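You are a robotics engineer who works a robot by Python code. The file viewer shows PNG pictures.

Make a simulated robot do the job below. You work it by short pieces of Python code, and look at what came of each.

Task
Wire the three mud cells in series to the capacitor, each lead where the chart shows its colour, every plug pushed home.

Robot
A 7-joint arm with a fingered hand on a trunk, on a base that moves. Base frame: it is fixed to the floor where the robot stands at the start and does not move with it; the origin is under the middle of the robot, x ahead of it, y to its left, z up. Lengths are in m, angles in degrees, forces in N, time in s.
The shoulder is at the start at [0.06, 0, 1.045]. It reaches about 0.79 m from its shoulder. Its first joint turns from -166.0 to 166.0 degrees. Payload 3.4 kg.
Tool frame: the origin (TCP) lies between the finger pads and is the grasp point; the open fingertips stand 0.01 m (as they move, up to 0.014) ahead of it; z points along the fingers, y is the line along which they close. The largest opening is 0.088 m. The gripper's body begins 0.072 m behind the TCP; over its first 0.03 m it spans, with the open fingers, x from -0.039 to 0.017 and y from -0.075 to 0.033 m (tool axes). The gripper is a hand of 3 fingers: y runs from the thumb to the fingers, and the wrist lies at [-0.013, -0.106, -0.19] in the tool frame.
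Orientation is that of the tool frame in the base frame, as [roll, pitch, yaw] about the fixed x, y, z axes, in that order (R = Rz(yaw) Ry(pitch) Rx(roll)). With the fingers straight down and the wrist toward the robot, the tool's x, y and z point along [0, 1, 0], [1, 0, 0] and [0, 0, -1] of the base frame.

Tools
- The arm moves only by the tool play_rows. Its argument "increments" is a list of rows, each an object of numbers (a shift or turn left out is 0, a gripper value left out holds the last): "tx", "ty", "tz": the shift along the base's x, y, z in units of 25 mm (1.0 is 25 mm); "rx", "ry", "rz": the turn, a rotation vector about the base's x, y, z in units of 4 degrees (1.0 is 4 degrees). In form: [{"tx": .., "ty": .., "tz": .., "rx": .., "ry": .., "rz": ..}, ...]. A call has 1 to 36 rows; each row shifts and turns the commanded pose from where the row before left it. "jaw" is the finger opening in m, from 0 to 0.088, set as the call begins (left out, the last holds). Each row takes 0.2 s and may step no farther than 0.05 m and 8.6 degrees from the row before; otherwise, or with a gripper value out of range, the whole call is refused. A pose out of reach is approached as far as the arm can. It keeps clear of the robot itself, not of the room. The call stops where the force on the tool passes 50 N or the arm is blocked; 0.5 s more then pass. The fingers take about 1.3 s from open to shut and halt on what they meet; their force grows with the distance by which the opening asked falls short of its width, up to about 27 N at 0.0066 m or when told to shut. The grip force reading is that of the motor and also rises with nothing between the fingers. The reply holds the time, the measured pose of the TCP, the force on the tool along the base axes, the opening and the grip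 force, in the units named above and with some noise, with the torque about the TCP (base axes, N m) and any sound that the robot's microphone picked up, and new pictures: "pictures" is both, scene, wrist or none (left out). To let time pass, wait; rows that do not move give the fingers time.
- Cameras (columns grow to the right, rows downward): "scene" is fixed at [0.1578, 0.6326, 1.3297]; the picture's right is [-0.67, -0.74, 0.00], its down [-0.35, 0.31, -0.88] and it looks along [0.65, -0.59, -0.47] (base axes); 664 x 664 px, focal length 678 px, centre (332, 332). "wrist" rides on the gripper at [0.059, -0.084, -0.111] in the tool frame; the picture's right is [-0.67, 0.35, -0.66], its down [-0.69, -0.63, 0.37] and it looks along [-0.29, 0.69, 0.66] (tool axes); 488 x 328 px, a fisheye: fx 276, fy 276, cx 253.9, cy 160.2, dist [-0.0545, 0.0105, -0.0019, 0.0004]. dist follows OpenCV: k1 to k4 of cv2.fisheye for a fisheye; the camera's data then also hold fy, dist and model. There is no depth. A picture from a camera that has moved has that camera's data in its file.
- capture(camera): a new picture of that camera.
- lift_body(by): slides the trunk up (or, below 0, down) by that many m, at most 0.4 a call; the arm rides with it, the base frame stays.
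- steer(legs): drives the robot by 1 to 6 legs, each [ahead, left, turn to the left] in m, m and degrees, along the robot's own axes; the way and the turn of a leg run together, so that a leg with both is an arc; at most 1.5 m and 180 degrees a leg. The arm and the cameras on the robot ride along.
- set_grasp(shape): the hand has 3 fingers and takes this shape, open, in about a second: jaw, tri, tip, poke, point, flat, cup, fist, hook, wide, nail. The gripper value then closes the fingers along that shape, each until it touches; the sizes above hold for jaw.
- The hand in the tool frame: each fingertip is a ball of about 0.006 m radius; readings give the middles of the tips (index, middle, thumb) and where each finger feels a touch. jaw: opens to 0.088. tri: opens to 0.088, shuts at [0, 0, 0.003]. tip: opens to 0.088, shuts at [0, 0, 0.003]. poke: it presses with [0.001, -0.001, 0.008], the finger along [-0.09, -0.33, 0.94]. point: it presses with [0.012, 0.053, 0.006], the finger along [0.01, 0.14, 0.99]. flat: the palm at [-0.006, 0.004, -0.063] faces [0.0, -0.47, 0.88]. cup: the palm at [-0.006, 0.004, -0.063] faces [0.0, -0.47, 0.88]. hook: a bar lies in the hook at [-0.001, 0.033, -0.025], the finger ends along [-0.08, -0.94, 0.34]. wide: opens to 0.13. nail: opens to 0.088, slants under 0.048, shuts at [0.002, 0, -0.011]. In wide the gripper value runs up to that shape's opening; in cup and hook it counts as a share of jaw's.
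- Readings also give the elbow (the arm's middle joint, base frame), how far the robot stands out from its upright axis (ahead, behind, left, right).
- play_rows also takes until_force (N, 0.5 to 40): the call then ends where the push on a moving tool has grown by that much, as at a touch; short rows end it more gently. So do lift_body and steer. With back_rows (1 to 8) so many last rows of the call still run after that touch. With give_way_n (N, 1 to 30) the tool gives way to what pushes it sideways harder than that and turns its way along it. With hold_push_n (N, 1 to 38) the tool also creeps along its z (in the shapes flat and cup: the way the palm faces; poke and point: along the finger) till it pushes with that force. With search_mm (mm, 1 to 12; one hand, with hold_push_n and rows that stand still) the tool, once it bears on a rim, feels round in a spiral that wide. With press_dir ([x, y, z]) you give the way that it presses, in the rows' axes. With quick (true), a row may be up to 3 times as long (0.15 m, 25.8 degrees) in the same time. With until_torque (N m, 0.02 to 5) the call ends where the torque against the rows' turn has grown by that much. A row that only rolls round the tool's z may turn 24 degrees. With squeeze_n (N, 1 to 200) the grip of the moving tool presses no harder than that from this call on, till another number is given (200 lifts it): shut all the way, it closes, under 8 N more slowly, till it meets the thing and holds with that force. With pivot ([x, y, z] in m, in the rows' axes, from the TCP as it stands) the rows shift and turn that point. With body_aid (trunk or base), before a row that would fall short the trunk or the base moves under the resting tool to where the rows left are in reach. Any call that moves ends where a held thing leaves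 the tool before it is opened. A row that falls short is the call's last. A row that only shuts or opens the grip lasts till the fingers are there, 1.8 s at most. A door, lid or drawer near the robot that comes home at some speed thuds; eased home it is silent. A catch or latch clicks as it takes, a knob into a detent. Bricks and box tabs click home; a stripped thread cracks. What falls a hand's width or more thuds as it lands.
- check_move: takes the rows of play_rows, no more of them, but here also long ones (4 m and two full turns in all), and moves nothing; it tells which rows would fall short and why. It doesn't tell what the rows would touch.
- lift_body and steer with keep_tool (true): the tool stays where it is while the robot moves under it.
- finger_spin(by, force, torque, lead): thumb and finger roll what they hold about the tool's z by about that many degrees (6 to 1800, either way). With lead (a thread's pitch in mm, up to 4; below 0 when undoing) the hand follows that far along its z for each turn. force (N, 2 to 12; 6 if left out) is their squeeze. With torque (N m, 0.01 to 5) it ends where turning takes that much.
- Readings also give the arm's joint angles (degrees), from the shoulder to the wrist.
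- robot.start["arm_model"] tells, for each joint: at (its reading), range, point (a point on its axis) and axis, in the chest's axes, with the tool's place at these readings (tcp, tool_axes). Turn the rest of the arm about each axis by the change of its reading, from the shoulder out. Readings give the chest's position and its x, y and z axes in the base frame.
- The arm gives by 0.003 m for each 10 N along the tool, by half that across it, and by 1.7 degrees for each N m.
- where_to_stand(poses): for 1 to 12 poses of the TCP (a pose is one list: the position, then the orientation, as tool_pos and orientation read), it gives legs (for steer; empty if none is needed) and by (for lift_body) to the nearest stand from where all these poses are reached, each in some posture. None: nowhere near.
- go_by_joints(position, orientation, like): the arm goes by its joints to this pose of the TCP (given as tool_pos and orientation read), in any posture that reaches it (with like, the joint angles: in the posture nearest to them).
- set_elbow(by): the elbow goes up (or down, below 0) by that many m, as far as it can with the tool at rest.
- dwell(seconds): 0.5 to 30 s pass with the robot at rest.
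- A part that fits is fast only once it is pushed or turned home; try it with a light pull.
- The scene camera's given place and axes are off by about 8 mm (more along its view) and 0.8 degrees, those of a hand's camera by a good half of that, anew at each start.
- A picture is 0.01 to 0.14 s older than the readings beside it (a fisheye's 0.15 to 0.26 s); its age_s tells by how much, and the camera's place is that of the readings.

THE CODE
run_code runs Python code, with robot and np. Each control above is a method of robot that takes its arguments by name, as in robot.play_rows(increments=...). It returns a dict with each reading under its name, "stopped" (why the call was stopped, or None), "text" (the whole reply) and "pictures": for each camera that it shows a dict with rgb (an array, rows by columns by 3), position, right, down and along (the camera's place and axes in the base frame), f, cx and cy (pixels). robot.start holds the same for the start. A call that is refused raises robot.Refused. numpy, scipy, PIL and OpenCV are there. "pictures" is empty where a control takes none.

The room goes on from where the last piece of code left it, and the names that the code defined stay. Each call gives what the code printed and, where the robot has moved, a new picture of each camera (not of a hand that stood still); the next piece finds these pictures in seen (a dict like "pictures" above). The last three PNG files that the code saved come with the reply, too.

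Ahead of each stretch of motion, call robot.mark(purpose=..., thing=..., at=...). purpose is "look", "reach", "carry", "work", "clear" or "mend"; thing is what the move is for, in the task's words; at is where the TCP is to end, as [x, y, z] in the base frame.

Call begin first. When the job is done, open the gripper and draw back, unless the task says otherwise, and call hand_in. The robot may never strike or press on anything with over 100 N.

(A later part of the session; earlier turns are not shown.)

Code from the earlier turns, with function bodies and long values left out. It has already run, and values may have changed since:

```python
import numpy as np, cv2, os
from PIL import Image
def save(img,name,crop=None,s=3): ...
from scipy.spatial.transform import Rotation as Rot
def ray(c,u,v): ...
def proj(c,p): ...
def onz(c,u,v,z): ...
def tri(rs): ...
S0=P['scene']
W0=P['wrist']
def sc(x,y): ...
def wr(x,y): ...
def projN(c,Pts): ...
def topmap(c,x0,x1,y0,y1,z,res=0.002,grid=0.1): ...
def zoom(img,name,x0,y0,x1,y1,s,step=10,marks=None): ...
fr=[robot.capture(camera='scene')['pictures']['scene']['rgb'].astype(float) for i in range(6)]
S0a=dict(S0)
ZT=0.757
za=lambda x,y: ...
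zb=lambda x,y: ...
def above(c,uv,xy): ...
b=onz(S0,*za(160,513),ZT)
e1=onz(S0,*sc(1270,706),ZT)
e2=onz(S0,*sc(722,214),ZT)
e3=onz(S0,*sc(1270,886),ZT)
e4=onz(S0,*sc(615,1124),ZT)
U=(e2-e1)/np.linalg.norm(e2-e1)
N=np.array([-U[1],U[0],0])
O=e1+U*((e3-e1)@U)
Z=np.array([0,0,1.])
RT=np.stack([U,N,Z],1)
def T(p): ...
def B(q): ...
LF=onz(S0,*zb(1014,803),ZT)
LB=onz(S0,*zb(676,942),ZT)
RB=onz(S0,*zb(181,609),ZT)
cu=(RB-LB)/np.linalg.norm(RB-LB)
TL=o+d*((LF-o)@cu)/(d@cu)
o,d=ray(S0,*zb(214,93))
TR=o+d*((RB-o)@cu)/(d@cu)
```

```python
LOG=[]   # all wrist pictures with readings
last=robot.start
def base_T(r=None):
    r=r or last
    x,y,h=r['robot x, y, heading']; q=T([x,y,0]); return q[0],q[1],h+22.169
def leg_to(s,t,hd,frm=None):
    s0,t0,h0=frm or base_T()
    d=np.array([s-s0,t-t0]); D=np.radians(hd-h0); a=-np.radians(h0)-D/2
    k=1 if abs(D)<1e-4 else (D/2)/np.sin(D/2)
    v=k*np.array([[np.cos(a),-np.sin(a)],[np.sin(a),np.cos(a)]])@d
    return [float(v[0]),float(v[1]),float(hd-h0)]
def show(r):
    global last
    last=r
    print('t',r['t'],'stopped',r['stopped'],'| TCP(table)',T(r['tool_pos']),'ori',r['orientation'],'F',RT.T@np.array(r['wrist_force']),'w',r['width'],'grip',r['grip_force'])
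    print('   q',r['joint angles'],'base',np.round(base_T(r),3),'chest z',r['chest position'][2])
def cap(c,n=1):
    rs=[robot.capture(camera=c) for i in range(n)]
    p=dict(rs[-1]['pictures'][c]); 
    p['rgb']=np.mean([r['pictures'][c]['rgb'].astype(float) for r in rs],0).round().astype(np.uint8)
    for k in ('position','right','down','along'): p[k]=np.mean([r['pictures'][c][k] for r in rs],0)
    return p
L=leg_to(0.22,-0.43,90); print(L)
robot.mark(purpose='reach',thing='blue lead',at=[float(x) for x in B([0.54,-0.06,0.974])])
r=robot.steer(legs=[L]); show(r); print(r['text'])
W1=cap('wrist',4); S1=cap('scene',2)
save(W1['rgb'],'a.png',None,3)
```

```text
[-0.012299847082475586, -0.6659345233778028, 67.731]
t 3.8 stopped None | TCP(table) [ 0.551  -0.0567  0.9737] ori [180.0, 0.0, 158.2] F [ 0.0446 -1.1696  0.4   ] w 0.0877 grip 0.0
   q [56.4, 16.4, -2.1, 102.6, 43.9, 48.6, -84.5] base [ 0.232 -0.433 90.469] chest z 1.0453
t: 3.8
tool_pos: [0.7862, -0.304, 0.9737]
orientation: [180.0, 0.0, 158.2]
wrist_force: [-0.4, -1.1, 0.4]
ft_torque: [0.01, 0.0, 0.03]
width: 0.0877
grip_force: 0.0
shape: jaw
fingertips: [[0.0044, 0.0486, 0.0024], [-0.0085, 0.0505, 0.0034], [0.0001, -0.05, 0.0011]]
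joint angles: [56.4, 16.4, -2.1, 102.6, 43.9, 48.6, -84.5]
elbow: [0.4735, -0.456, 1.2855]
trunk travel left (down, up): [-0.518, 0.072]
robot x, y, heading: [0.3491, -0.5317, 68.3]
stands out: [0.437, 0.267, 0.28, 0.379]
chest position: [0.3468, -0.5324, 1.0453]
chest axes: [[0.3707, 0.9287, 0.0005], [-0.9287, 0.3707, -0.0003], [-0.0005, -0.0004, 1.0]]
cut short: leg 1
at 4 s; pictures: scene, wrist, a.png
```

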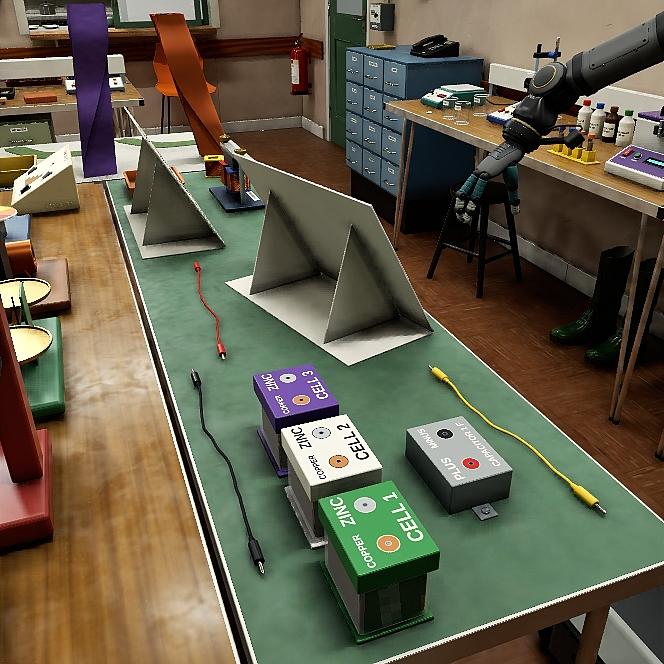

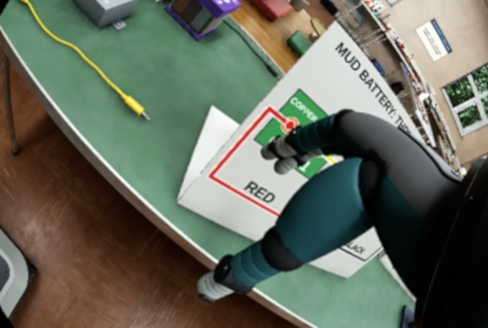

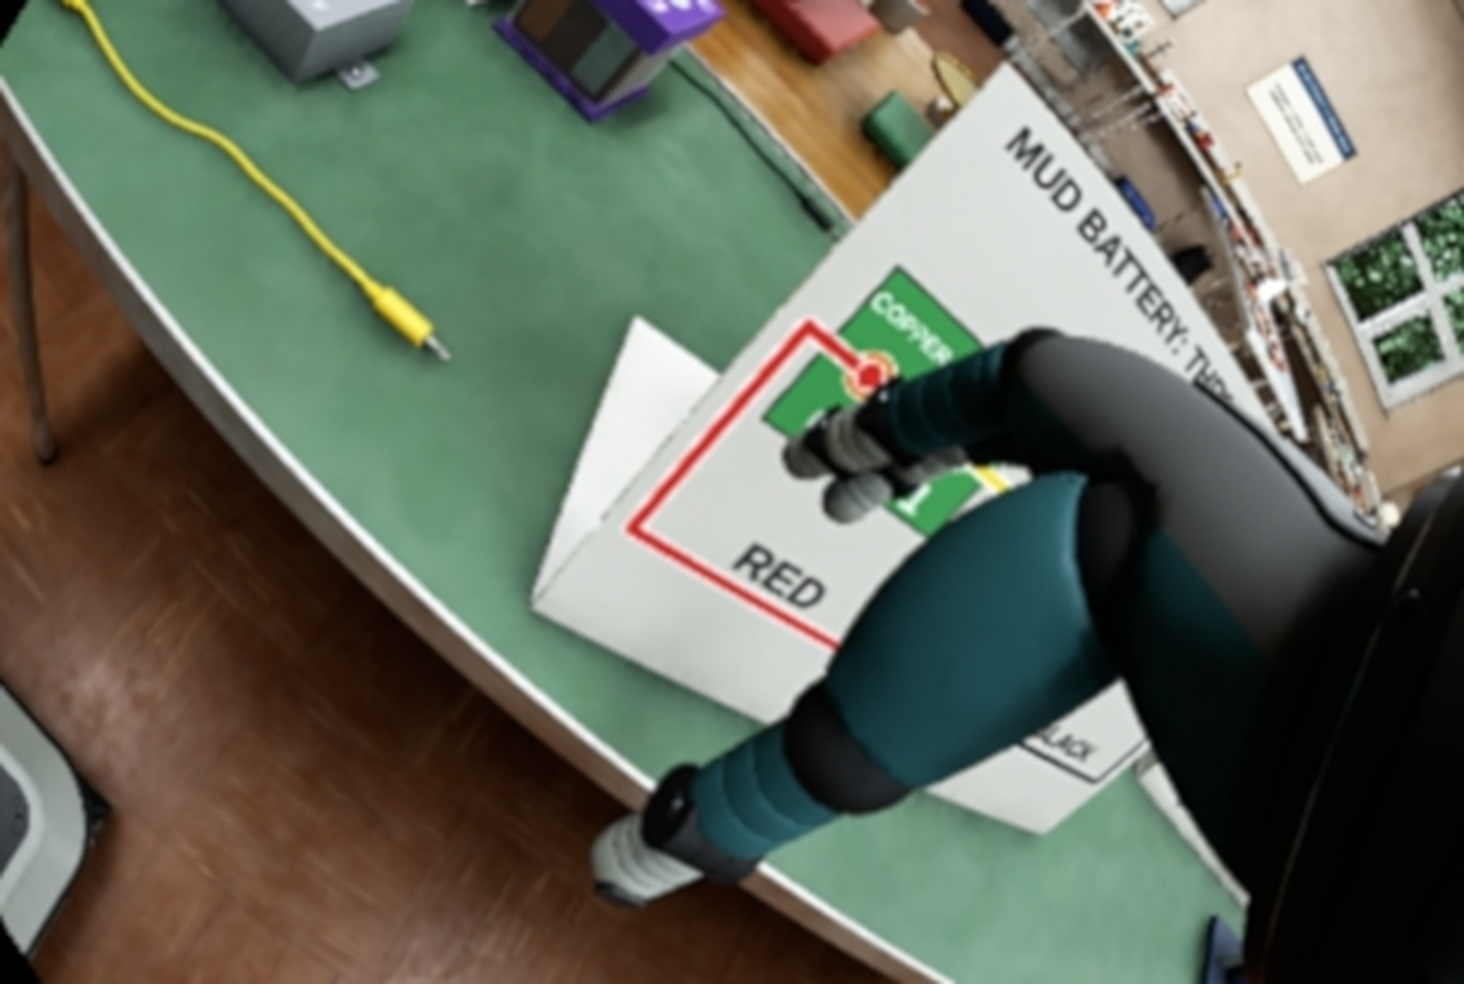

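```python
zoom(S1['rgb'],'a.png',420,0,664,244,4,20)
chart=[np.array(x) for x in ([0.579,0.025,0.757],[0.99,0.146,0.757],[0.938,0.296,1.021],[0.536,0.173,1.021])]
for ds in (0,0.2,0.3,0.35,0.4,0.45,0.5):
  for dt in (0,-0.08):
    c=dict(W1); c['position']=W1['position']+U*ds+N*dt
    print(ds,dt,[proj(c,B(p)).round().tolist() for p in chart])
AM=robot.start['arm_model']
AX=np.array(AM['axis']);AX/=np.linalg.norm(AX,axis=1)[:,None];PT=np.array(AM['point']);Q0=np.array(AM['at']);RNG=np.array(AM['range'])
TC0=np.array(AM['tcp']);RA0=np.array(AM['tool_axes']).T
def fk(q,full=False):
    R=np.eye(3);p=np.zeros(3);pts=[];axs=[]
    for i in range(7):
        pts.append(R@PT[i]+p);axs.append(R@AX[i])
        Ri=Rot.from_rotvec(AX[i]*np.radians(q[i]-Q0[i])).as_matrix()
        p=p+R@(PT[i]-Ri@PT[i]);R=R@Ri
    if full: return R@TC0+p,R@RA0,np.array(pts),np.array(axs)
    return R@TC0+p,R@RA0
p,R=fk(last['joint angles']); CA=np.array(last['chest axes']).T
print(np.array(last['chest position'])+CA@p,last['tool_pos'])
print(fk([0]*7,True))
```

```text
0 0 [[182.0, 214.0], [349.0, 282.0], [446.0, 186.0], [341.0, 33.0]]
0 -0.08 [[208.0, 176.0], [354.0, 254.0], [440.0, 162.0], [345.0, 21.0]]
0.2 0 [[80.0, 112.0], [299.0, 236.0], [411.0, 113.0], [224.0, -81.0]]
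0.2 -0.08 [[118.0, 83.0], [309.0, 205.0], [406.0, 94.0], [249.0, -74.0]]
0.3 0 [[42.0, 65.0], [265.0, 203.0], [383.0, 67.0], [175.0, -114.0]]
0.3 -0.08 [[81.0, 43.0], [278.0, 173.0], [381.0, 53.0], [205.0, -106.0]]
0.35 0 [[28.0, 46.0], [245.0, 184.0], [366.0, 42.0], [154.0, -125.0]]
0.35 -0.08 [[66.0, 25.0], [261.0, 155.0], [365.0, 32.0], [186.0, -118.0]]
0.4 0 [[16.0, 28.0], [224.0, 163.0], [347.0, 17.0], [136.0, -134.0]]
0.4 -0.08 [[53.0, 10.0], [243.0, 136.0], [349.0, 11.0], [168.0, -127.0]]
0.45 0 [[6.0, 12.0], [203.0, 142.0], [326.0, -7.0], [120.0, -142.0]]
0.45 -0.08 [[42.0, -4.0], [224.0, 116.0], [331.0, -10.0], [153.0, -135.0]]
0.5 0 [[-3.0, -1.0], [181.0, 120.0], [304.0, -30.0], [106.0, -147.0]]
0.5 -0.08 [[32.0, -16.0], [205.0, 96.0], [313.0, -30.0], [138.0, -142.0]]
[ 0.7857 -0.3046  0.9756] [0.7862, -0.304, 0.9737]
(array([0.0905, 0.0127, 0.7866]), array([[-0.    , -0.7984,  0.6021],
       [ 1.    , -0.    ,  0.    ],
       [-0.    ,  0.6021,  0.7984]]), array([[ 0.0605,  0.    , -0.1532],
       [ 0.0605, -0.0001,  0.0003],
       [ 0.0605, -0.0001,  0.0785],
       [ 0.0949, -0.0001,  0.2607],
       [ 0.0607, -0.    ,  0.3601],
       [ 0.0608,  0.    ,  0.5713],
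       [ 0.0608,  0.    ,  0.6413]]), array([[-0.0005,  0.    , -1.    ],
       [ 0.0001,  1.    ,  0.    ],
       [ 0.0004,  0.0001,  1.    ],
       [ 0.0001,  1.    , -0.    ],
       [ 0.0005,  0.    ,  1.    ],
       [-0.    ,  1.    , -0.    ],
       [ 0.0003,  0.    ,  1.    ]]))
at 4 s; pictures: a.png
```

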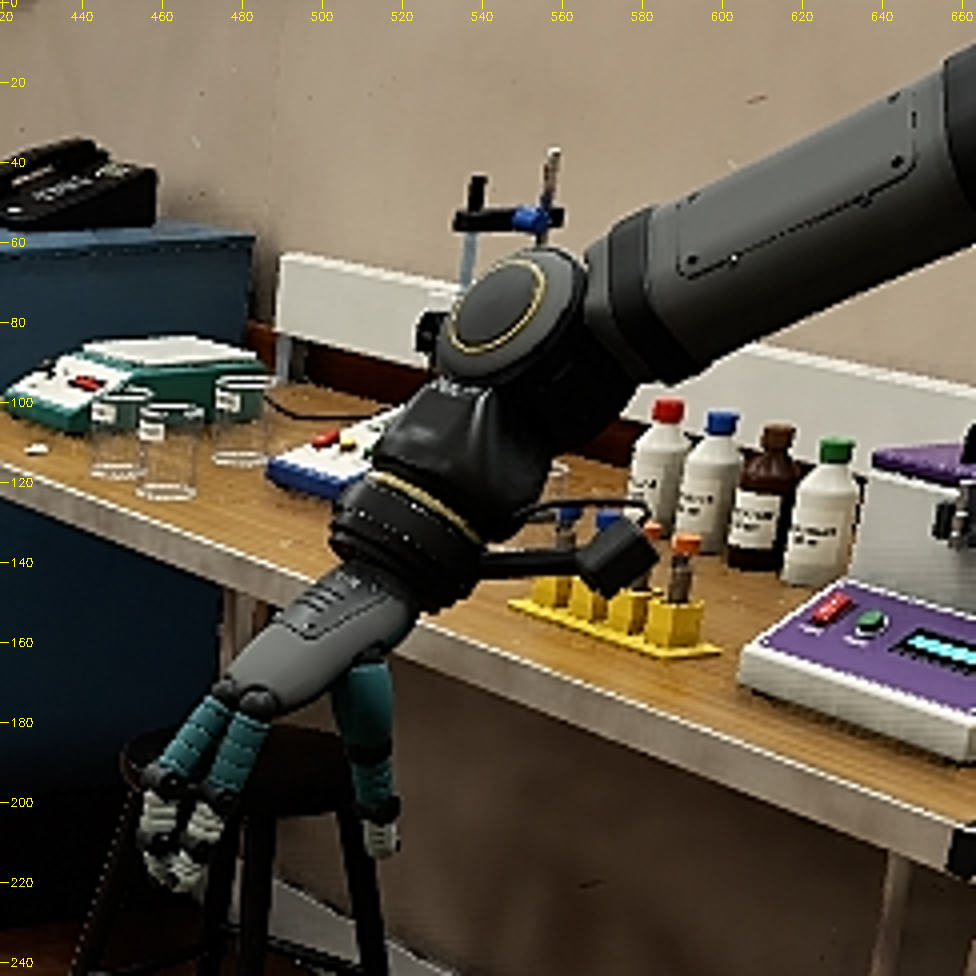

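```python
robot.mark(purpose='reach',thing='blue lead',at=[float(x) for x in B([0.82,-0.06,0.974])])
s0,t0,h0=base_T()
r=robot.steer(legs=[leg_to(0.50,-0.44,h0)]); show(r); print(r['text'][-120:])
W2=cap('wrist',5); S2=cap('scene',2)
save(W2['rgb'],'a.png',None,3)
def planemap(c,p0,du,dv,w,h,res):
    a,b=np.meshgrid(np.arange(0,w,res),np.arange(0,h,res))
    Pts=p0+a[...,None]*du+b[...,None]*dv
    u,v=projN(c,Pts)
    return cv2.remap(c['rgb'],u.astype(np.float32),v.astype(np.float32),cv2.INTER_CUBIC)
du=B(chart[2])-B(chart[3]);du/=np.linalg.norm(du);dv=B(chart[0])-B(chart[3]);dv/=np.linalg.norm(dv)
Image.fromarray(np.vstack([planemap(c,B(chart[3])-0.02*du-0.02*dv,du,dv,0.47,0.35,0.0006) for c in (W1,W2)])).save('b.png')
```

```text
t 5.9 stopped None | TCP(table) [ 0.8199 -0.0667  0.9739] ori [180.0, 0.0, 158.2] F [-0.0412  0.6311  0.7   ] w 0.0877 grip 0.0
   q [56.4, 16.4, -2.1, 102.6, 43.9, 48.6, -84.5] base [ 0.5   -0.443 90.669] chest z 1.0438
position: [0.5925, -0.6428, 1.0438]
chest axes: [[0.371, 0.9287, 0.0005], [-0.9287, 0.371, 0.0002], [0.0, -0.0005, 1.0]]
at 6 s; pictures: scene, wrist, a.png, b.png
```

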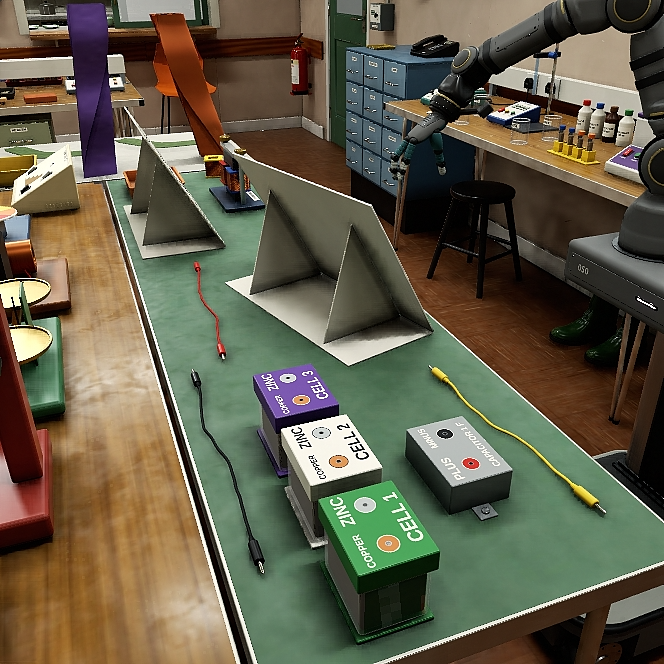

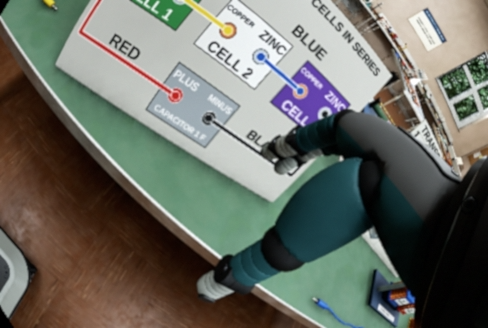

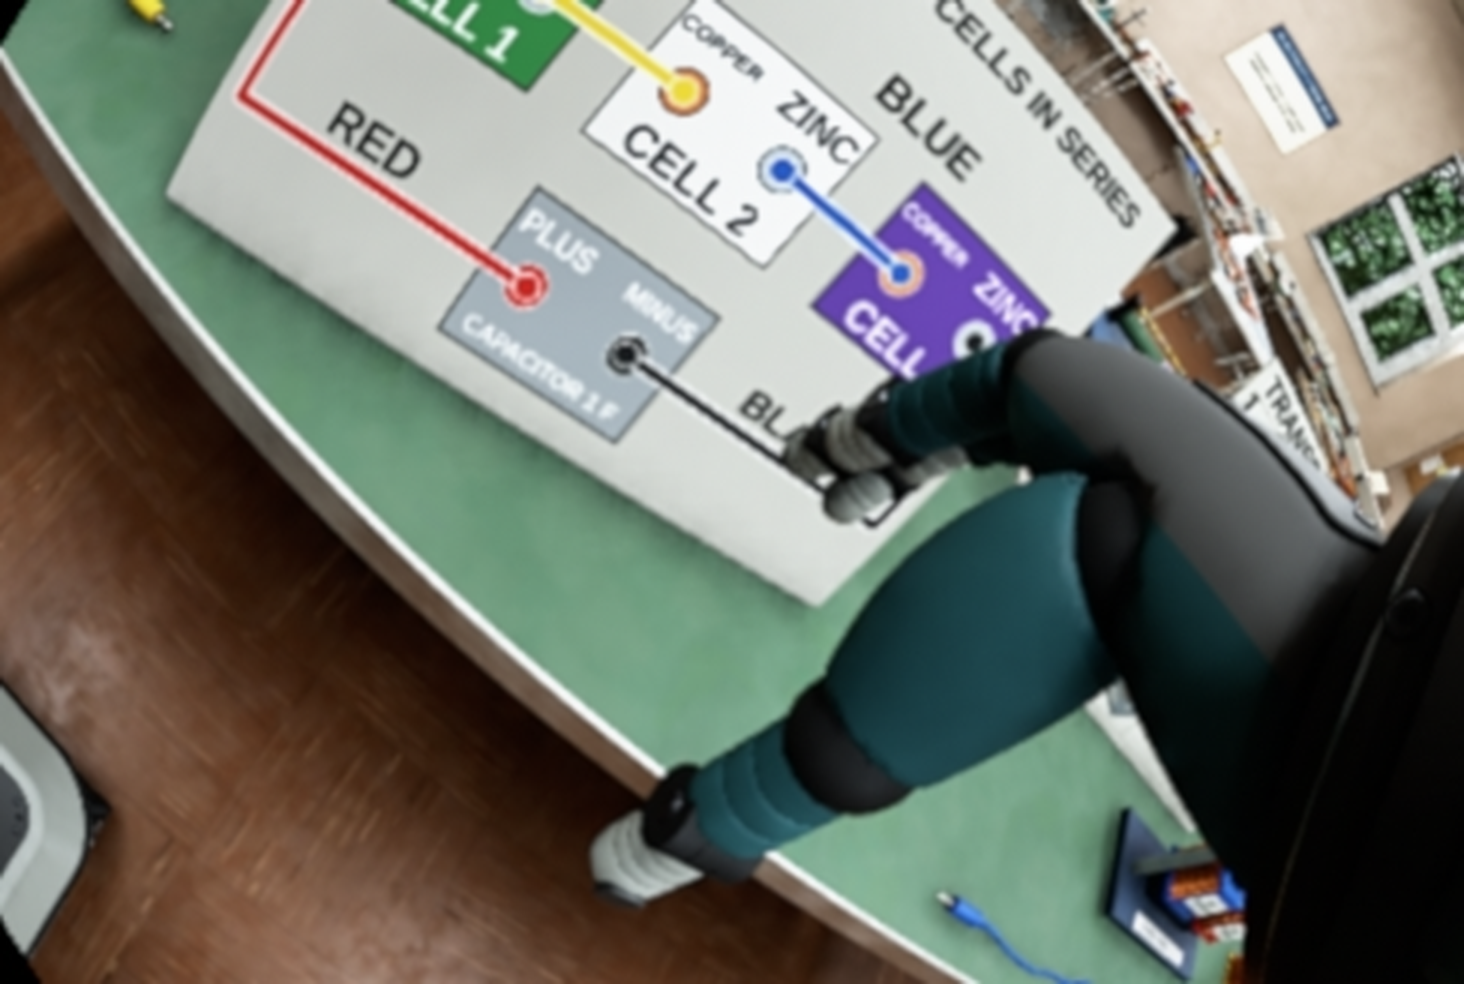

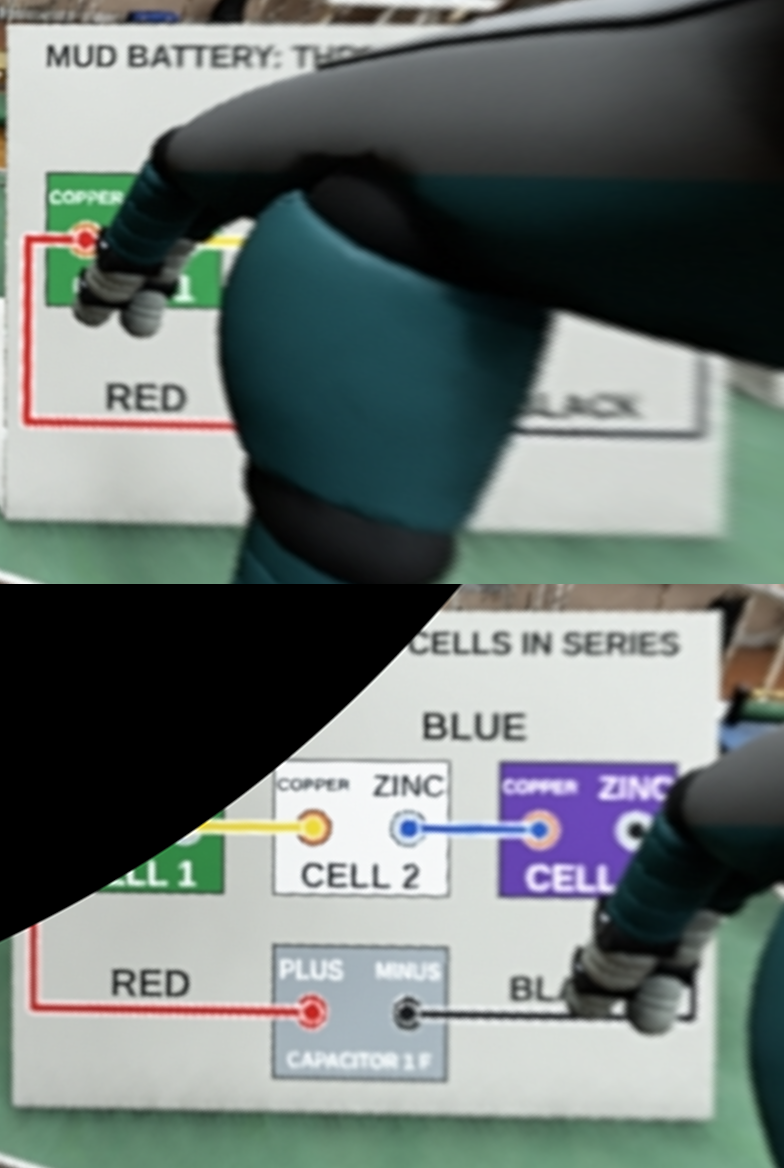

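```python
from scipy.optimize import least_squares
def Rof(r): return Rot.from_euler('xyz',r['orientation'],degrees=True).as_matrix()
def camR(c): return np.stack([c['right'],c['down'],c['along']],1)
# nominal camera in tool frame
Rt=Rof(robot.start); pc=Rt.T@(W0['position']-np.array(robot.start['tool_pos'])); Rc=Rt.T@camR(W0); print(pc,Rc)
tips=[np.array(last['tool_pos'])+Rof(last)@np.array(x) for x in last['fingertips']]
zoom(W2['rgb'],'a.png',180,110,340,320,6,10,[proj(W2,p) for p in tips])
zoom(S2['rgb'],'b.png',360,0,664,330,3.5,20,[proj(S2,p) for p in tips]+[proj(S2,W2['position'])])
for uv in [(571,240),(565,275),(655,250)]:
    o,d=ray(S2,*uv); print([T(o+d*(z-o[2])/d[2]) for z in (0.76,0.8,0.84)])
o,d=ray(S2,655,250); print('arm base',T(above(S2,(655,250),B([0.5,-0.383,0]))))
```

```text
[ 0.0601 -0.0825 -0.1118] [[-0.6706 -0.6851 -0.2845]
 [ 0.3488 -0.6296  0.6942]
 [-0.6547  0.3663  0.6612]]
[array([ 0.8812, -0.5073,  0.76  ]), array([ 0.7923, -0.4314,  0.8   ]), array([ 0.7034, -0.3555,  0.84  ])]
[array([ 0.7052, -0.3572,  0.76  ]), array([ 0.6287, -0.2919,  0.8   ]), array([ 0.5522, -0.2265,  0.84  ])]
[array([ 0.7574, -0.6489,  0.76  ]), array([ 0.6772, -0.5631,  0.8   ]), array([ 0.5971, -0.4772,  0.84  ])]
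arm base [ 0.5048 -0.3785  0.886 ]
at 6 s; pictures: a.png, b.png
```

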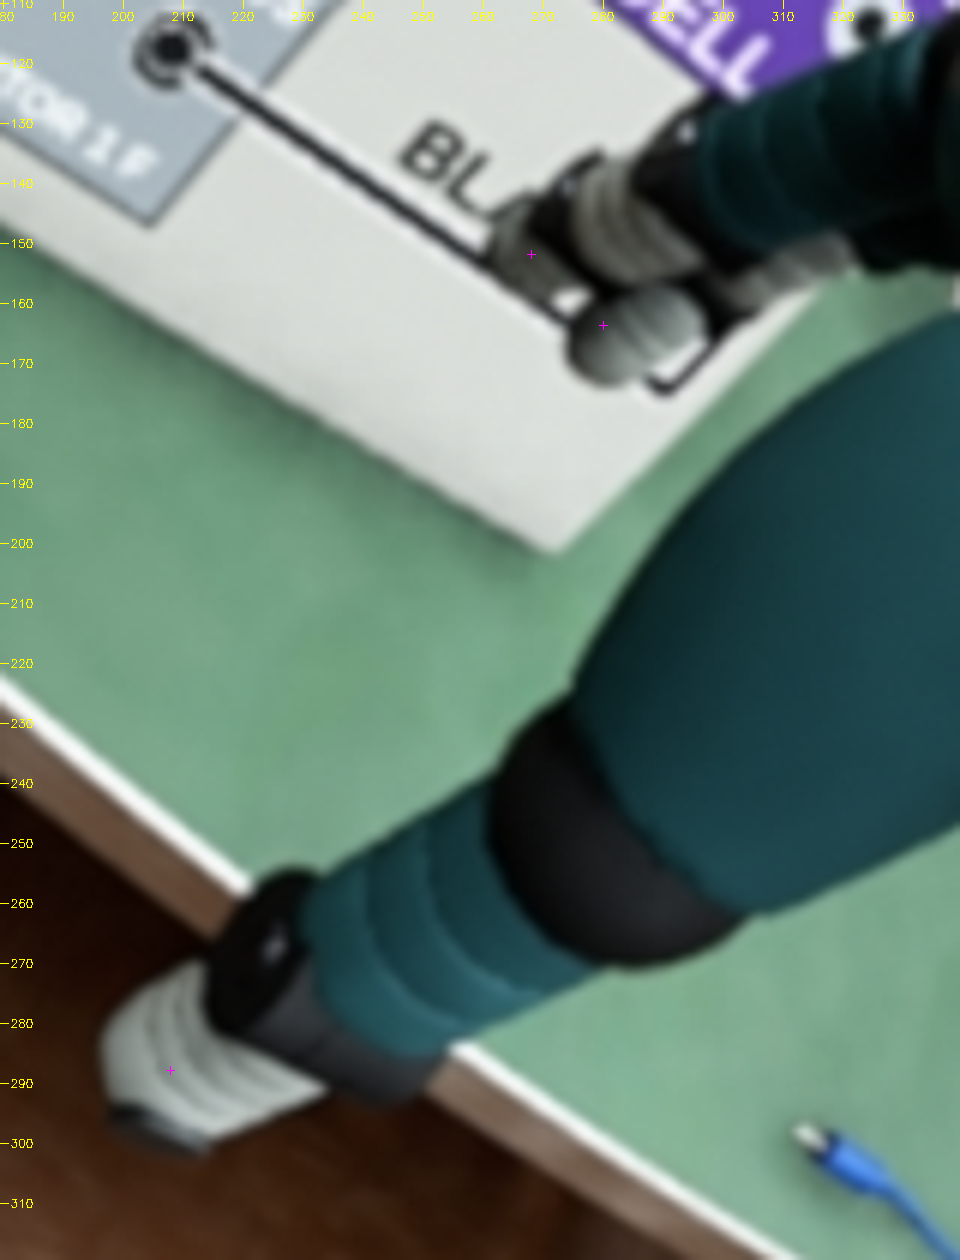

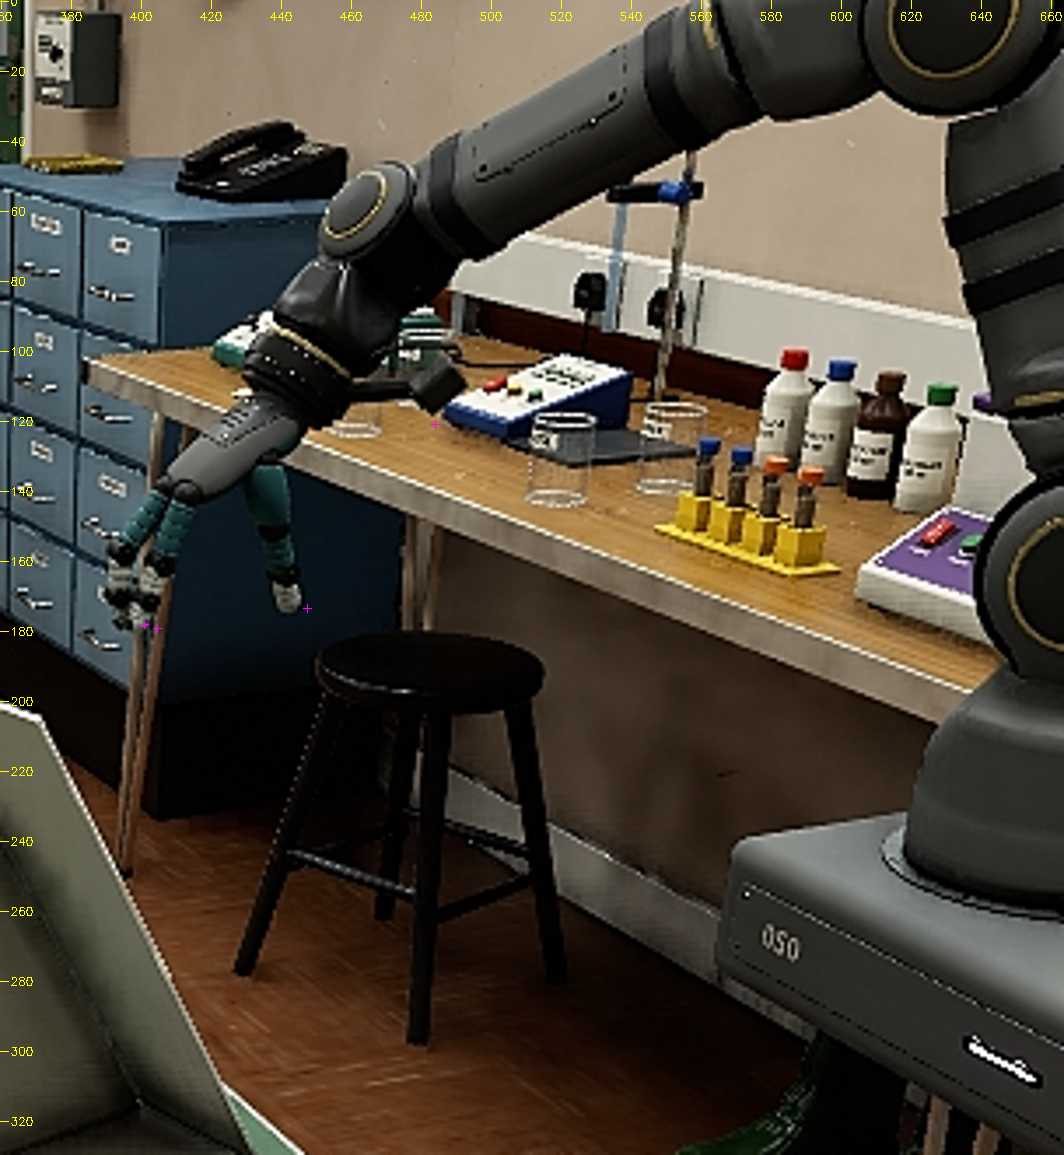

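```python
OBS=[]  # (picture, point name, u, v, sigma)
def add(c,name,uv,sg=0.7): OBS.append((c,name,uv[0],uv[1],sg))
for n,p in dict(ytip1=(8,214),ytip2=(567,83),LF=(708,146),screw=(88,27),capFL=(112,68)).items(): add(W0,n,wr(*p))
for n,p in dict(ytip2=(449,358),LF=(531,604),LB=(638,317),TL=(1008,62),RF=(1043,834),capFR=(303,85)).items(): add(W1,n,wr(*p))
for n,p in dict(ytip2=(170,29),LF=(166,193),RF=(816,605),TR=(1176,228),btip=(938,895)).items(): add(W2,n,wr(*p))
for n,p in dict(ytip1=sc(1185,737),ytip2=za(755,62),LF=zb(1014,803),LB=zb(676,942),TL=zb(768,299),TR=zb(214,93),screw=za(982,640),capFL=za(1074,589)).items(): add(S0,n,p)
KNOWN=[] # (picture, world point, u, v, sigma)
tips2=tips
KNOWN+= [(W2,tips2[0],268.3,151.5,1.5),(W2,tips2[1],281.8,165.5,1.5),(W2,tips2[2],207.5,287,2.0)]
KNOWN+= [(S2,tips2[2],360+288/3.5-.5,600/3.5-.5,1.0)]
tips1=[np.array([0.7862,-0.304,0.9737])+Rot.from_euler('xyz',[180,0,158.2],degrees=True).as_matrix()@np.array(x) for x in last['fingertips']]
KNOWN+= [(S1,tips1[2],420+382/4-.5,842/4-.5,1.0)]
ZFIX={'LF':0.002,'LB':0.001,'RF':0.001,'capFL':0,'capFR':0,'ytip1':0.007,'ytip2':0.007,'btip':0.007}
CAL={'w':np.zeros(6),'s':np.zeros(6)}
def fix(c,cal=None):
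    cal=cal or CAL
    x=cal['w'] if c.get('model')=='fisheye' else cal['s']
    R=camR(c); U_,_,V_=np.linalg.svd(R); R=U_@V_
    d=dict(c); d['position']=np.array(c['position'])+R@x[:3]
    R=R@Rot.from_rotvec(x[3:]).as_matrix(); d['right'],d['down'],d['along']=R[:,0],R[:,1],R[:,2]
    return d
PTS={}
def BA(verbose=True,ztprior=None):
    global ZT
    names=sorted({o[1] for o in OBS})
    x0=[]
    for n in names:
        ob=[o for o in OBS if o[1]==n]
        if n in PTS: x0.append(PTS[n])
        elif len(ob)>1: x0.append(tri([ray(fix(o[0]),o[2],o[3]) for o in ob])[0])
        else: x0.append(onz(fix(ob[0][0]),ob[0][2],ob[0][3],ZT+ZFIX.get(n,0)))
    x0=np.concatenate([CAL['w'],CAL['s'],[ZT],np.ravel(x0)])
    def res(x):
        cal={'w':x[:6],'s':x[6:12]}; Pp=dict(zip(names,x[13:].reshape(-1,3))); cache={}
        def fx(c):
            if id(c) not in cache: cache[id(c)]=fix(c,cal)
            return cache[id(c)]
        r=[(proj(fx(c),Pp[n])-[u,v])/sg for c,n,u,v,sg in OBS]+[(proj(fx(c),p)-[u,v])/sg for c,p,u,v,sg in KNOWN]
        r.append(x[:3]/0.003); r.append(x[3:6]/np.radians(0.35)); r.append(x[6:9]/[0.005,0.005,0.009]); r.append(x[9:12]/np.radians(0.55))
        r.append([(Pp[n][2]-x[12]-h)/0.001 for n,h in ZFIX.items() if n in Pp])
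        if ztprior: r.append([(x[12]-ztprior)/0.0005])
        r.append(EXTRA(Pp,x[12]))
        return np.concatenate(r)
    s=least_squares(res,x0,x_scale=0.001,loss='soft_l1',f_scale=2)
    x=s.x; CAL['w']=x[:6];CAL['s']=x[6:12];ZT=x[12];PTS.update(dict(zip(names,x[13:].reshape(-1,3))))
    C=np.linalg.inv(s.jac.T@s.jac); sd=np.sqrt(np.diag(C))
    if verbose:
        print('w',x[:3]*1e3,np.degrees(x[3:6]),'s',x[6:9]*1e3,np.degrees(x[9:12]),'ZT',ZT,sd[12])
        for i,n in enumerate(names): print(n,T(PTS[n]),(sd[13+3*i:16+3*i]*1e3).round(1),[(proj(fix(o[0]),PTS[n])-o[2:4]).round(1).tolist() for o in OBS if o[1]==n])
        print([(proj(fix(c),p)-[u,v]).round(1).tolist() for c,p,u,v,sg in KNOWN])
EXTRA=lambda Pp,zt:[]
BA()
print(T(onz(fix(W2),180+835/6-.5,110+1155/6-.5,ZT+.007)),T(onz(fix(W2),180+880/6-.5,110+1182/6-.5,ZT+.007)))
```

```text
w [ 1.483  -1.0991 -0.3223] [-0.4452 -0.6067 -0.0451] s [-0.3795 -5.1829 20.0426] [-0.164   0.4846  0.5045] ZT 0.7613521676725535 0.001565134432842886
LB [0.5093 0.2093 0.7626] [1.4 1.5 1.7] [[-0.1, 0.1], [-0.1, 0.1]]
LF [0.5606 0.0279 0.7643] [1.1 1.  1.6] [[-0.2, 0.9], [0.6, 0.4], [-0.1, -0.5], [-0.1, 1.2]]
RF [0.9633 0.1404 0.7625] [2.7 1.9 1.8] [[-0.4, -0.2], [0.2, 0.1]]
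TL [0.5205 0.1704 1.0236] [1.2 1.7 1.3] [[-0.2, 0.1], [-0.1, -0.3]]
TR [0.9245 0.2821 1.0208] [1.9 1.9 1.7] [[-0.2, 0.1], [-0.0, -0.2]]
btip [1.1271 0.033  0.7684] [3.8 2.  1.9] [[-0.0, -0.0]]
capFL [0.1517 0.1453 0.7619] [1.3 1.7 1.8] [[-0.3, 0.7], [-0.4, -0.1]]
capFR [0.2715 0.1484 0.7614] [1.8 2.4 1.9] [[0.0, -0.0]]
screw [0.1398 0.1847 0.7644] [1.5 1.7 2.1] [[0.2, -0.1], [0.1, 0.1]]
ytip1 [0.083  0.0587 0.7675] [1.3 1.6 1.7] [[-0.7, -0.0], [-0.1, -0.6]]
ytip2 [0.4562 0.0917 0.767 ] [1.1 1.  1.6] [[0.4, -0.1], [0.7, 0.0], [-0.2, -0.9], [0.5, 0.1]]
[[0.4, -0.1], [-0.9, -2.2], [0.1, 0.2], [0.3, -0.2], [0.4, 0.2]]
[1.1491 0.0338 0.7684] [1.176  0.0353 0.7684]
at 6 s; pictures: none, as the robot has not moved
```

```python
from scipy.spatial.transform import Slerp, RotationSpline
from scipy.interpolate import PchipInterpolator, CubicSpline
def dirv(deg): return np.array([np.cos(np.radians(deg)),np.sin(np.radians(deg)),0.])
def rotv(ax,deg): return Rot.from_rotvec(np.array(ax,float)/np.linalg.norm(ax)*np.radians(deg)).as_matrix()
def Rpick(adeg,case,th,roll=0):
    "tool axes (table frame) to pinch a lying plug whose pin points along adeg"
    a=dirv(adeg); c,s=np.cos(np.radians(th)),np.sin(np.radians(th))
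    z=-Z*c+a*s; x=(a*c+Z*s)*(1 if case=='B' else -1); y=np.cross(z,x)
    R=np.stack([x,y,z],1)
    return rotv(np.cross(y,Z),roll)@R     # roll>0 lowers the thumb
def Rins(hdeg,case,th):
    h=dirv(hdeg); c,s=np.cos(np.radians(th)),np.sin(np.radians(th))
    z=h*c-Z*s; x=(-h*s-Z*c)*(1 if case=='B' else -1); y=np.cross(z,x)
    return np.stack([x,y,z],1)
def cur(r=None):
    r=r or last
    return T(r['tool_pos']),RT.T@Rof(r)
def mkpath(wps,v=0.04,w=7.0,start=None,nmin=2):
    "smooth path through waypoints [(p,R)] in the table frame -> list of poses, one a row"
    p0,R0=start or cur()
    Ps=[p0]+[np.array(x[0],float) for x in wps]; Rs=[R0]
    for x in wps: Rs.append(x[1] if x[1] is not None else Rs[-1])
    RR=Rot.from_matrix(np.array(Rs))
    d=[max(np.linalg.norm(Ps[i+1]-Ps[i])/v,np.degrees((RR[i+1]*RR[i].inv()).magnitude())/w,1e-3) for i in range(len(Ps)-1)]
    k=np.r_[0,np.cumsum(d)]
    fp=PchipInterpolator(k,np.array(Ps)); fr=Slerp(k,RR)
    uu=np.linspace(0,k[-1],400); pp=fp(uu); rr=fr(np.clip(uu,0,k[-1]))
    dl=np.maximum(np.linalg.norm(np.diff(pp,axis=0),axis=1)/v,np.degrees((rr[1:]*rr[:-1].inv()).magnitude())/w)
    Ls=np.r_[0,np.cumsum(dl+1e-9)]; n=max(nmin,int(np.ceil(Ls[-1]))+(2 if Ls[-1]>2.5 else 1))
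    wt=np.ones(n)
    if n>=5: wt[[0,-1]]=0.35; wt[[1,-2]]=0.75
    elif n>=3: wt[[0,-1]]=0.55
    u=np.clip(np.interp(np.cumsum(wt)/wt.sum()*Ls[-1],Ls,uu),0,k[-1])
    return [(p0,R0)]+[(fp(x),fr(x).as_matrix()) for x in u]
def torows(poses):
    rows=[]
    for (p0,R0),(p1,R1) in zip(poses[:-1],poses[1:]):
        dp=RT@(p1-p0)/0.025; dr=np.degrees(RT@Rot.from_matrix(R1@R0.T).as_rotvec())/4
        rows.append(dict(zip(('tx','ty','tz','rx','ry','rz'),[float(x) for x in np.r_[dp,dr]])))
    return rows
def mark(purpose,thing,p): robot.mark(purpose=purpose,thing=thing,at=[round(float(x),4) for x in B(p)])
def go(wps,v=0.04,w=7.0,**kw):
    rows=torows(mkpath(wps,v,w))
    for i in range(0,len(rows),36):
        r=robot.play_rows(increments=rows[i:i+36],**kw); show(r)
        if r['stopped']: break
    p,R=cur(); 
    e=np.array(wps[-1][0])-p
    Rg=[x[1] for x in wps if x[1] is not None]
    print('   rows',len(rows),'err mm',(e*1e3).round(1),'deg',round(np.degrees(Rot.from_matrix(Rg[-1]@R.T).magnitude()),2) if Rg else '')
    return r
def chk(wps,v=0.04,w=7.0):
    rows=torows(mkpath(wps,v,w)); r=robot.check_move(increments=rows[:36]); print(len(rows),r['text']); return r
def ik(pT,RTool,q0,base,cz=1.044,iters=80):
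    "base=(s,t,heading); returns q, position error, angle error, joint points in table frame"
    Rb=rotv(Z,base[2]); pb=np.array([base[0],base[1],cz]); pg=Rb.T@(np.array(pT)-pb); Rg=Rb.T@RTool
    q=np.array(q0,float)
    for i in range(iters):
        p,R,pts,axs=fk(q,True)
        e=np.r_[pg-p,0.25*Rot.from_matrix(Rg@R.T).as_rotvec()]
        if np.linalg.norm(e)<2e-4: break
        J=np.vstack([np.cross(axs,p-pts).T,0.25*axs.T])
        m=(q-RNG.mean(1))/(RNG[:,1]-RNG[:,0])*2; Wt=np.diag(1/(1+4*m**8/(1.02-m**2)))
        dq=Wt@J.T@np.linalg.solve(J@Wt@J.T+1e-4*np.eye(6),e)
        dq*=min(1,0.2/np.abs(dq).max()); q=np.clip(q+np.degrees(dq),RNG[:,0],RNG[:,1])
    return q,np.linalg.norm(e[:3]),np.degrees(np.linalg.norm(e[3:])*4),(pts@Rb.T+pb)
print(Rpick(180,'B',30,9))
for s in (0.8,0.88,0.95):
    q,e1,e2,pts=ik([1.163,0.034,0.768],Rpick(182,'B',30,9),last['joint angles'],(s,-0.44,90.5)); print(s,q.round(0),e1,e2,pts[[3,5]])
mark('reach','blue lead',[1.22,-0.067,0.974])
s0,t0,h0=base_T()
r=robot.steer(legs=[leg_to(0.90,-0.43,h0)]); show(r)
W3=cap('wrist',4)
save(W3['rgb'],'a.png',None,3)
```

```text
[[-0.866   0.     -0.5   ]
 [-0.0782  0.9877  0.1355]
 [ 0.4938  0.1564 -0.8554]]
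0.8 [ 60.  89.   3.  28.  54.  74. -74.] 0.00012092054407386703 0.0188840218105532 [[ 1.0234 -0.2454  1.0156]
 [ 1.2731 -0.0916  0.9075]]
0.88 [ 59.  67.   7.  71.  60.  58. -91.] 1.473917568240951e-05 0.0020717005677200794 [[ 1.0925 -0.2421  1.1131]
 [ 1.2733 -0.0915  0.9075]]
0.95 [  57.   59.   11.   90.   68.   49. -100.] 4.771024706986352e-05 0.006203983063395347 [[ 1.1468 -0.2424  1.1503]
 [ 1.2732 -0.0915  0.9075]]
t 8.5 stopped None | TCP(table) [ 1.2221 -0.0575  0.9734] ori [180.0, 0.1, 158.0] F [ 0.5008  0.0961 -0.6   ] w 0.0877 grip 0.1
   q [56.4, 16.4, -2.1, 102.6, 43.9, 48.6, -84.5] base [ 0.899 -0.431 90.069] chest z 1.0448
at 9 s; pictures: scene, wrist, a.png
```

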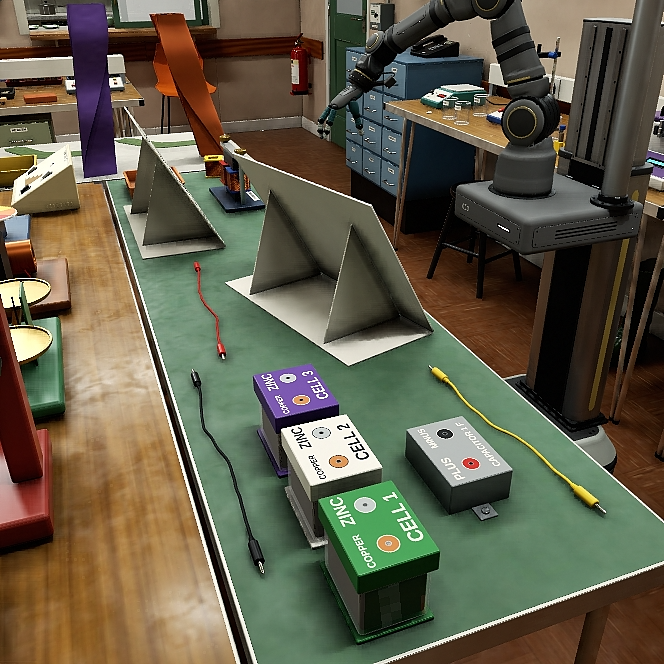

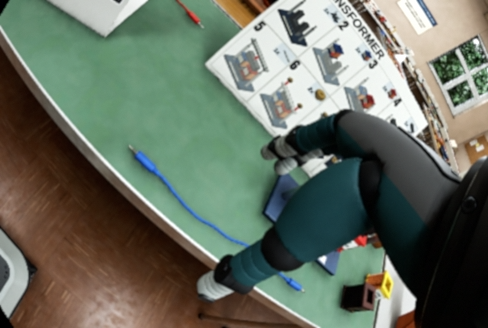

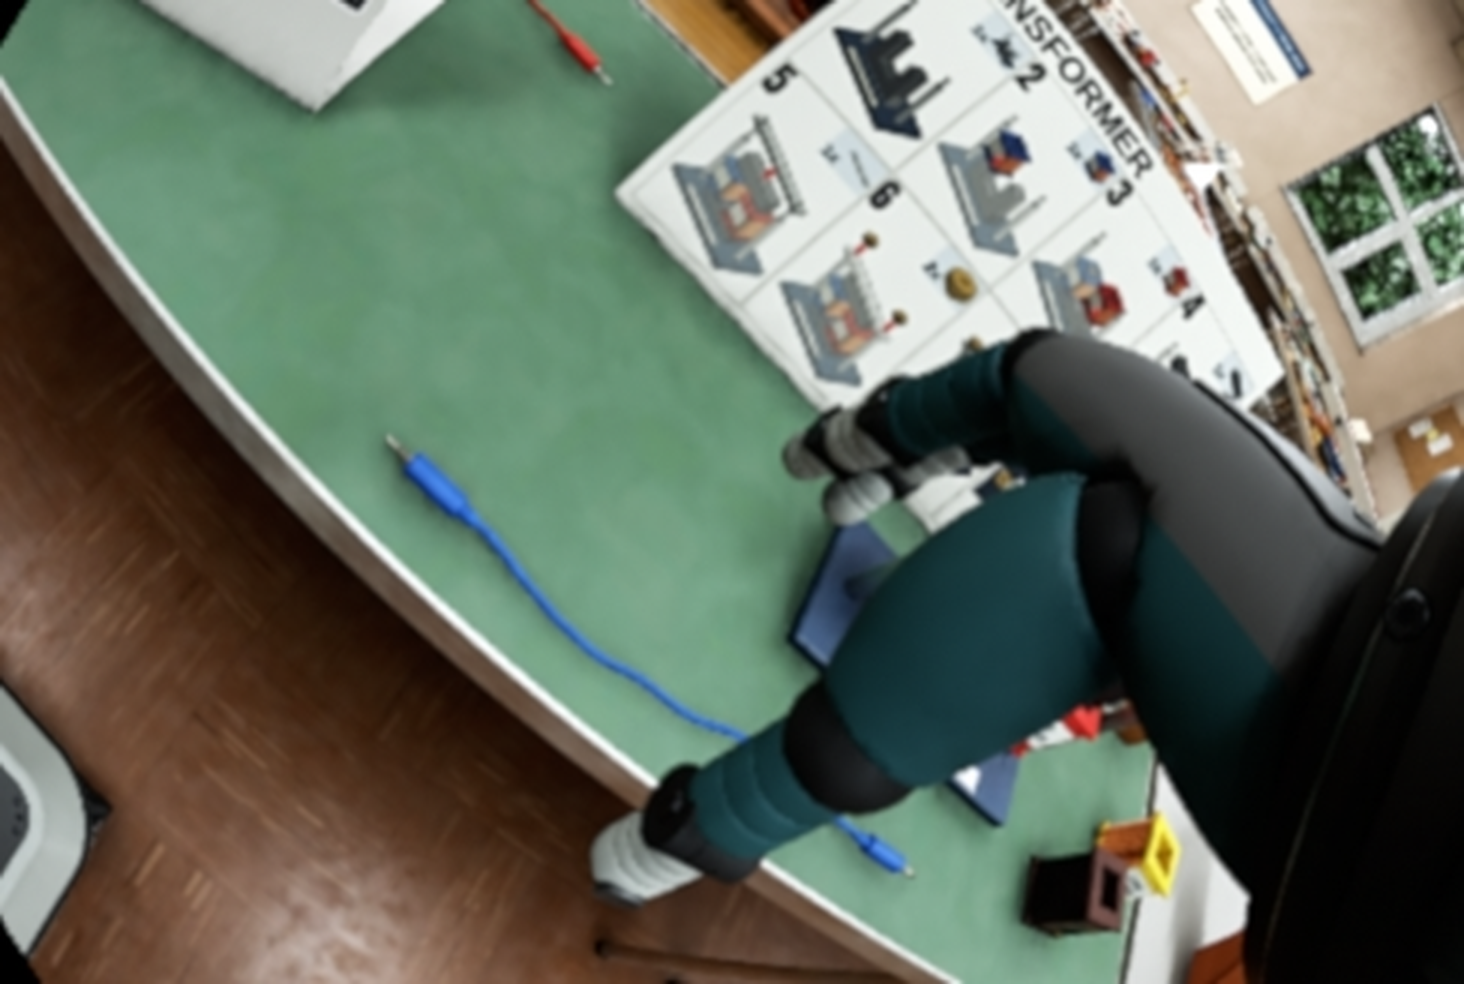

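```python
def tmap(c,s0,s1,t0,t1,z,res=0.0005,grid=0.02,marks=None):
    c=fix(c)
    ss=np.arange(s0,s1,res); ts=np.arange(t1,t0,-res)
    Sg,Tg=np.meshgrid(ss,ts)
    Pts=O+Sg[...,None]*U+Tg[...,None]*N+z*Z
    u,v=projN(c,Pts)
    im=cv2.remap(c['rgb'],u.astype(np.float32),v.astype(np.float32),cv2.INTER_CUBIC).copy()
    if grid:
        gs=np.arange(np.ceil(s0/grid)*grid,s1,grid); gt=np.arange(np.ceil(t0/grid)*grid,t1,grid)
        for g in gs:
            i=int(round((g-s0)/res)); cv2.putText(im,'%.2f'%g,(i-14,12),0,0.36,(255,255,0),1)
            for h in gt: cv2.circle(im,(i,int(round((t1-h)/res))),1,(255,255,255),-1)
        for h in gt: cv2.putText(im,'%.2f'%h,(2,int(round((t1-h)/res))+4),0,0.36,(255,255,0),1)
    for m in (marks or []): cv2.drawMarker(im,(int(round((m[0]-s0)/res)),int(round((t1-m[1])/res))),(255,0,255),cv2.MARKER_CROSS,11,1)
    return im
add(W3,'btip',wr(388,436)); add(W3,'RF',wr(315,111))
BA()
Image.fromarray(tmap(W3,1.08,1.58,-0.03,0.15,ZT+0.007,0.0004)).save('a.png')
```

```text
w [ 1.2618 -1.2803 -0.5298] [-0.4928 -0.5384 -0.2184] s [-0.3912 -4.5714 17.8915] [-0.1635  0.4599  0.4929] ZT 0.7602676020711315 0.0013694265326699307
LB [0.5096 0.2097 0.7617] [1.4 1.5 1.5] [[-0.2, 0.2], [-0.1, 0.2]]
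LF [0.5611 0.0279 0.7634] [1.1 1.  1.5] [[-0.1, 1.0], [0.3, 0.5], [0.1, -0.5], [-0.1, 1.2]]
RF [0.9646 0.1415 0.7617] [1.5 1.5 1.5] [[-0.9, -0.2], [0.2, 0.2], [0.1, 0.1]]
TL [0.5202 0.1709 1.0235] [1.2 1.6 1.3] [[-0.2, 0.1], [-0.1, -0.2]]
TR [0.9243 0.2831 1.0209] [1.9 1.8 1.7] [[-0.2, 0.1], [-0.0, -0.2]]
btip [1.1333 0.0368 0.7668] [1.3 1.3 1.6] [[1.1, -0.4], [-0.5, 0.2]]
capFL [0.1514 0.1451 0.7607] [1.3 1.6 1.6] [[-0.3, 0.6], [-0.3, -0.1]]
capFR [0.2717 0.1482 0.7603] [1.8 2.4 1.7] [[0.0, 0.0]]
screw [0.1396 0.1844 0.763 ] [1.4 1.7 2. ] [[0.2, -0.2], [0.1, 0.2]]
ytip1 [0.0825 0.0583 0.7664] [1.3 1.6 1.6] [[-0.8, 0.0], [-0.1, -0.7]]
ytip2 [0.4564 0.0916 0.766 ] [1.1 1.  1.5] [[0.4, -0.0], [0.5, 0.1], [0.0, -1.0], [0.5, 0.1]]
[[0.4, 0.0], [-1.0, -2.1], [-0.0, 0.0], [0.4, -0.2], [0.4, 0.1]]
at 9 s; pictures: a.png
```

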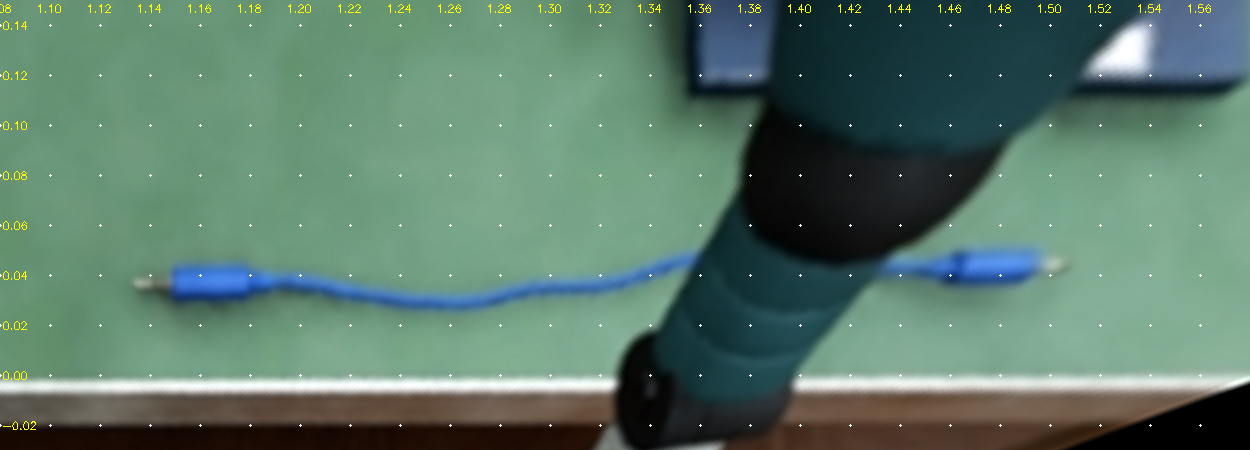

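```python
Rg=Rpick(181.5,'B',30,9)
g=np.array([1.165,0.037,ZT+0.0065])
tcp=g-Rg@np.array([0,0,0.005])
hov=tcp+np.array([0.006,0,0.028])
mark('reach','blue lead',tcp)
wp=[(hov+np.array([0.012,-0.012,0.05]),Rg),(hov,Rg)]
chk(wp)
r=go(wp,jaw=0.028); print(r['fingertips'])
W4=cap('wrist',4)
def tipsT(r=None):
    r=r or last; p,R=cur(r); return np.array([p+R@np.array(x) for x in r['fingertips']])
print(tipsT())
save(W4['rgb'],'a.png',None,3)
Image.fromarray(tmap(W4,1.11,1.23,0.0,0.08,ZT+0.006,0.00012,0.01)).save('b.png')
```

```text
8 every row is in reach
fingertips at the last pose, as now bent (base frame): [[1.41, -0.406, 0.808], [1.422, -0.408, 0.801], [1.381, -0.499, 0.791]]
t 10.6 stopped None | TCP(table) [1.1751 0.0367 0.7984] ori [169.8, -29.5, 164.5] F [ 0.3498  0.4665 -0.1   ] w 0.0269 grip 0.1
   q [59.0, 60.0, 7.6, 78.0, 60.4, 57.2, -90.2] base [ 0.899 -0.431 90.069] chest z 1.0449
   rows 8 err mm [-1.5 -0.3  0.6] deg 0.19
[[0.005, 0.0189, 0.0027], [-0.0091, 0.0193, 0.0033], [0.0001, -0.0199, 0.0023]]
[[1.1689 0.0552 0.8015]
 [1.1807 0.057  0.7941]
 [1.1744 0.0173 0.7934]]
at 11 s; pictures: scene, wrist, a.png, b.png
```

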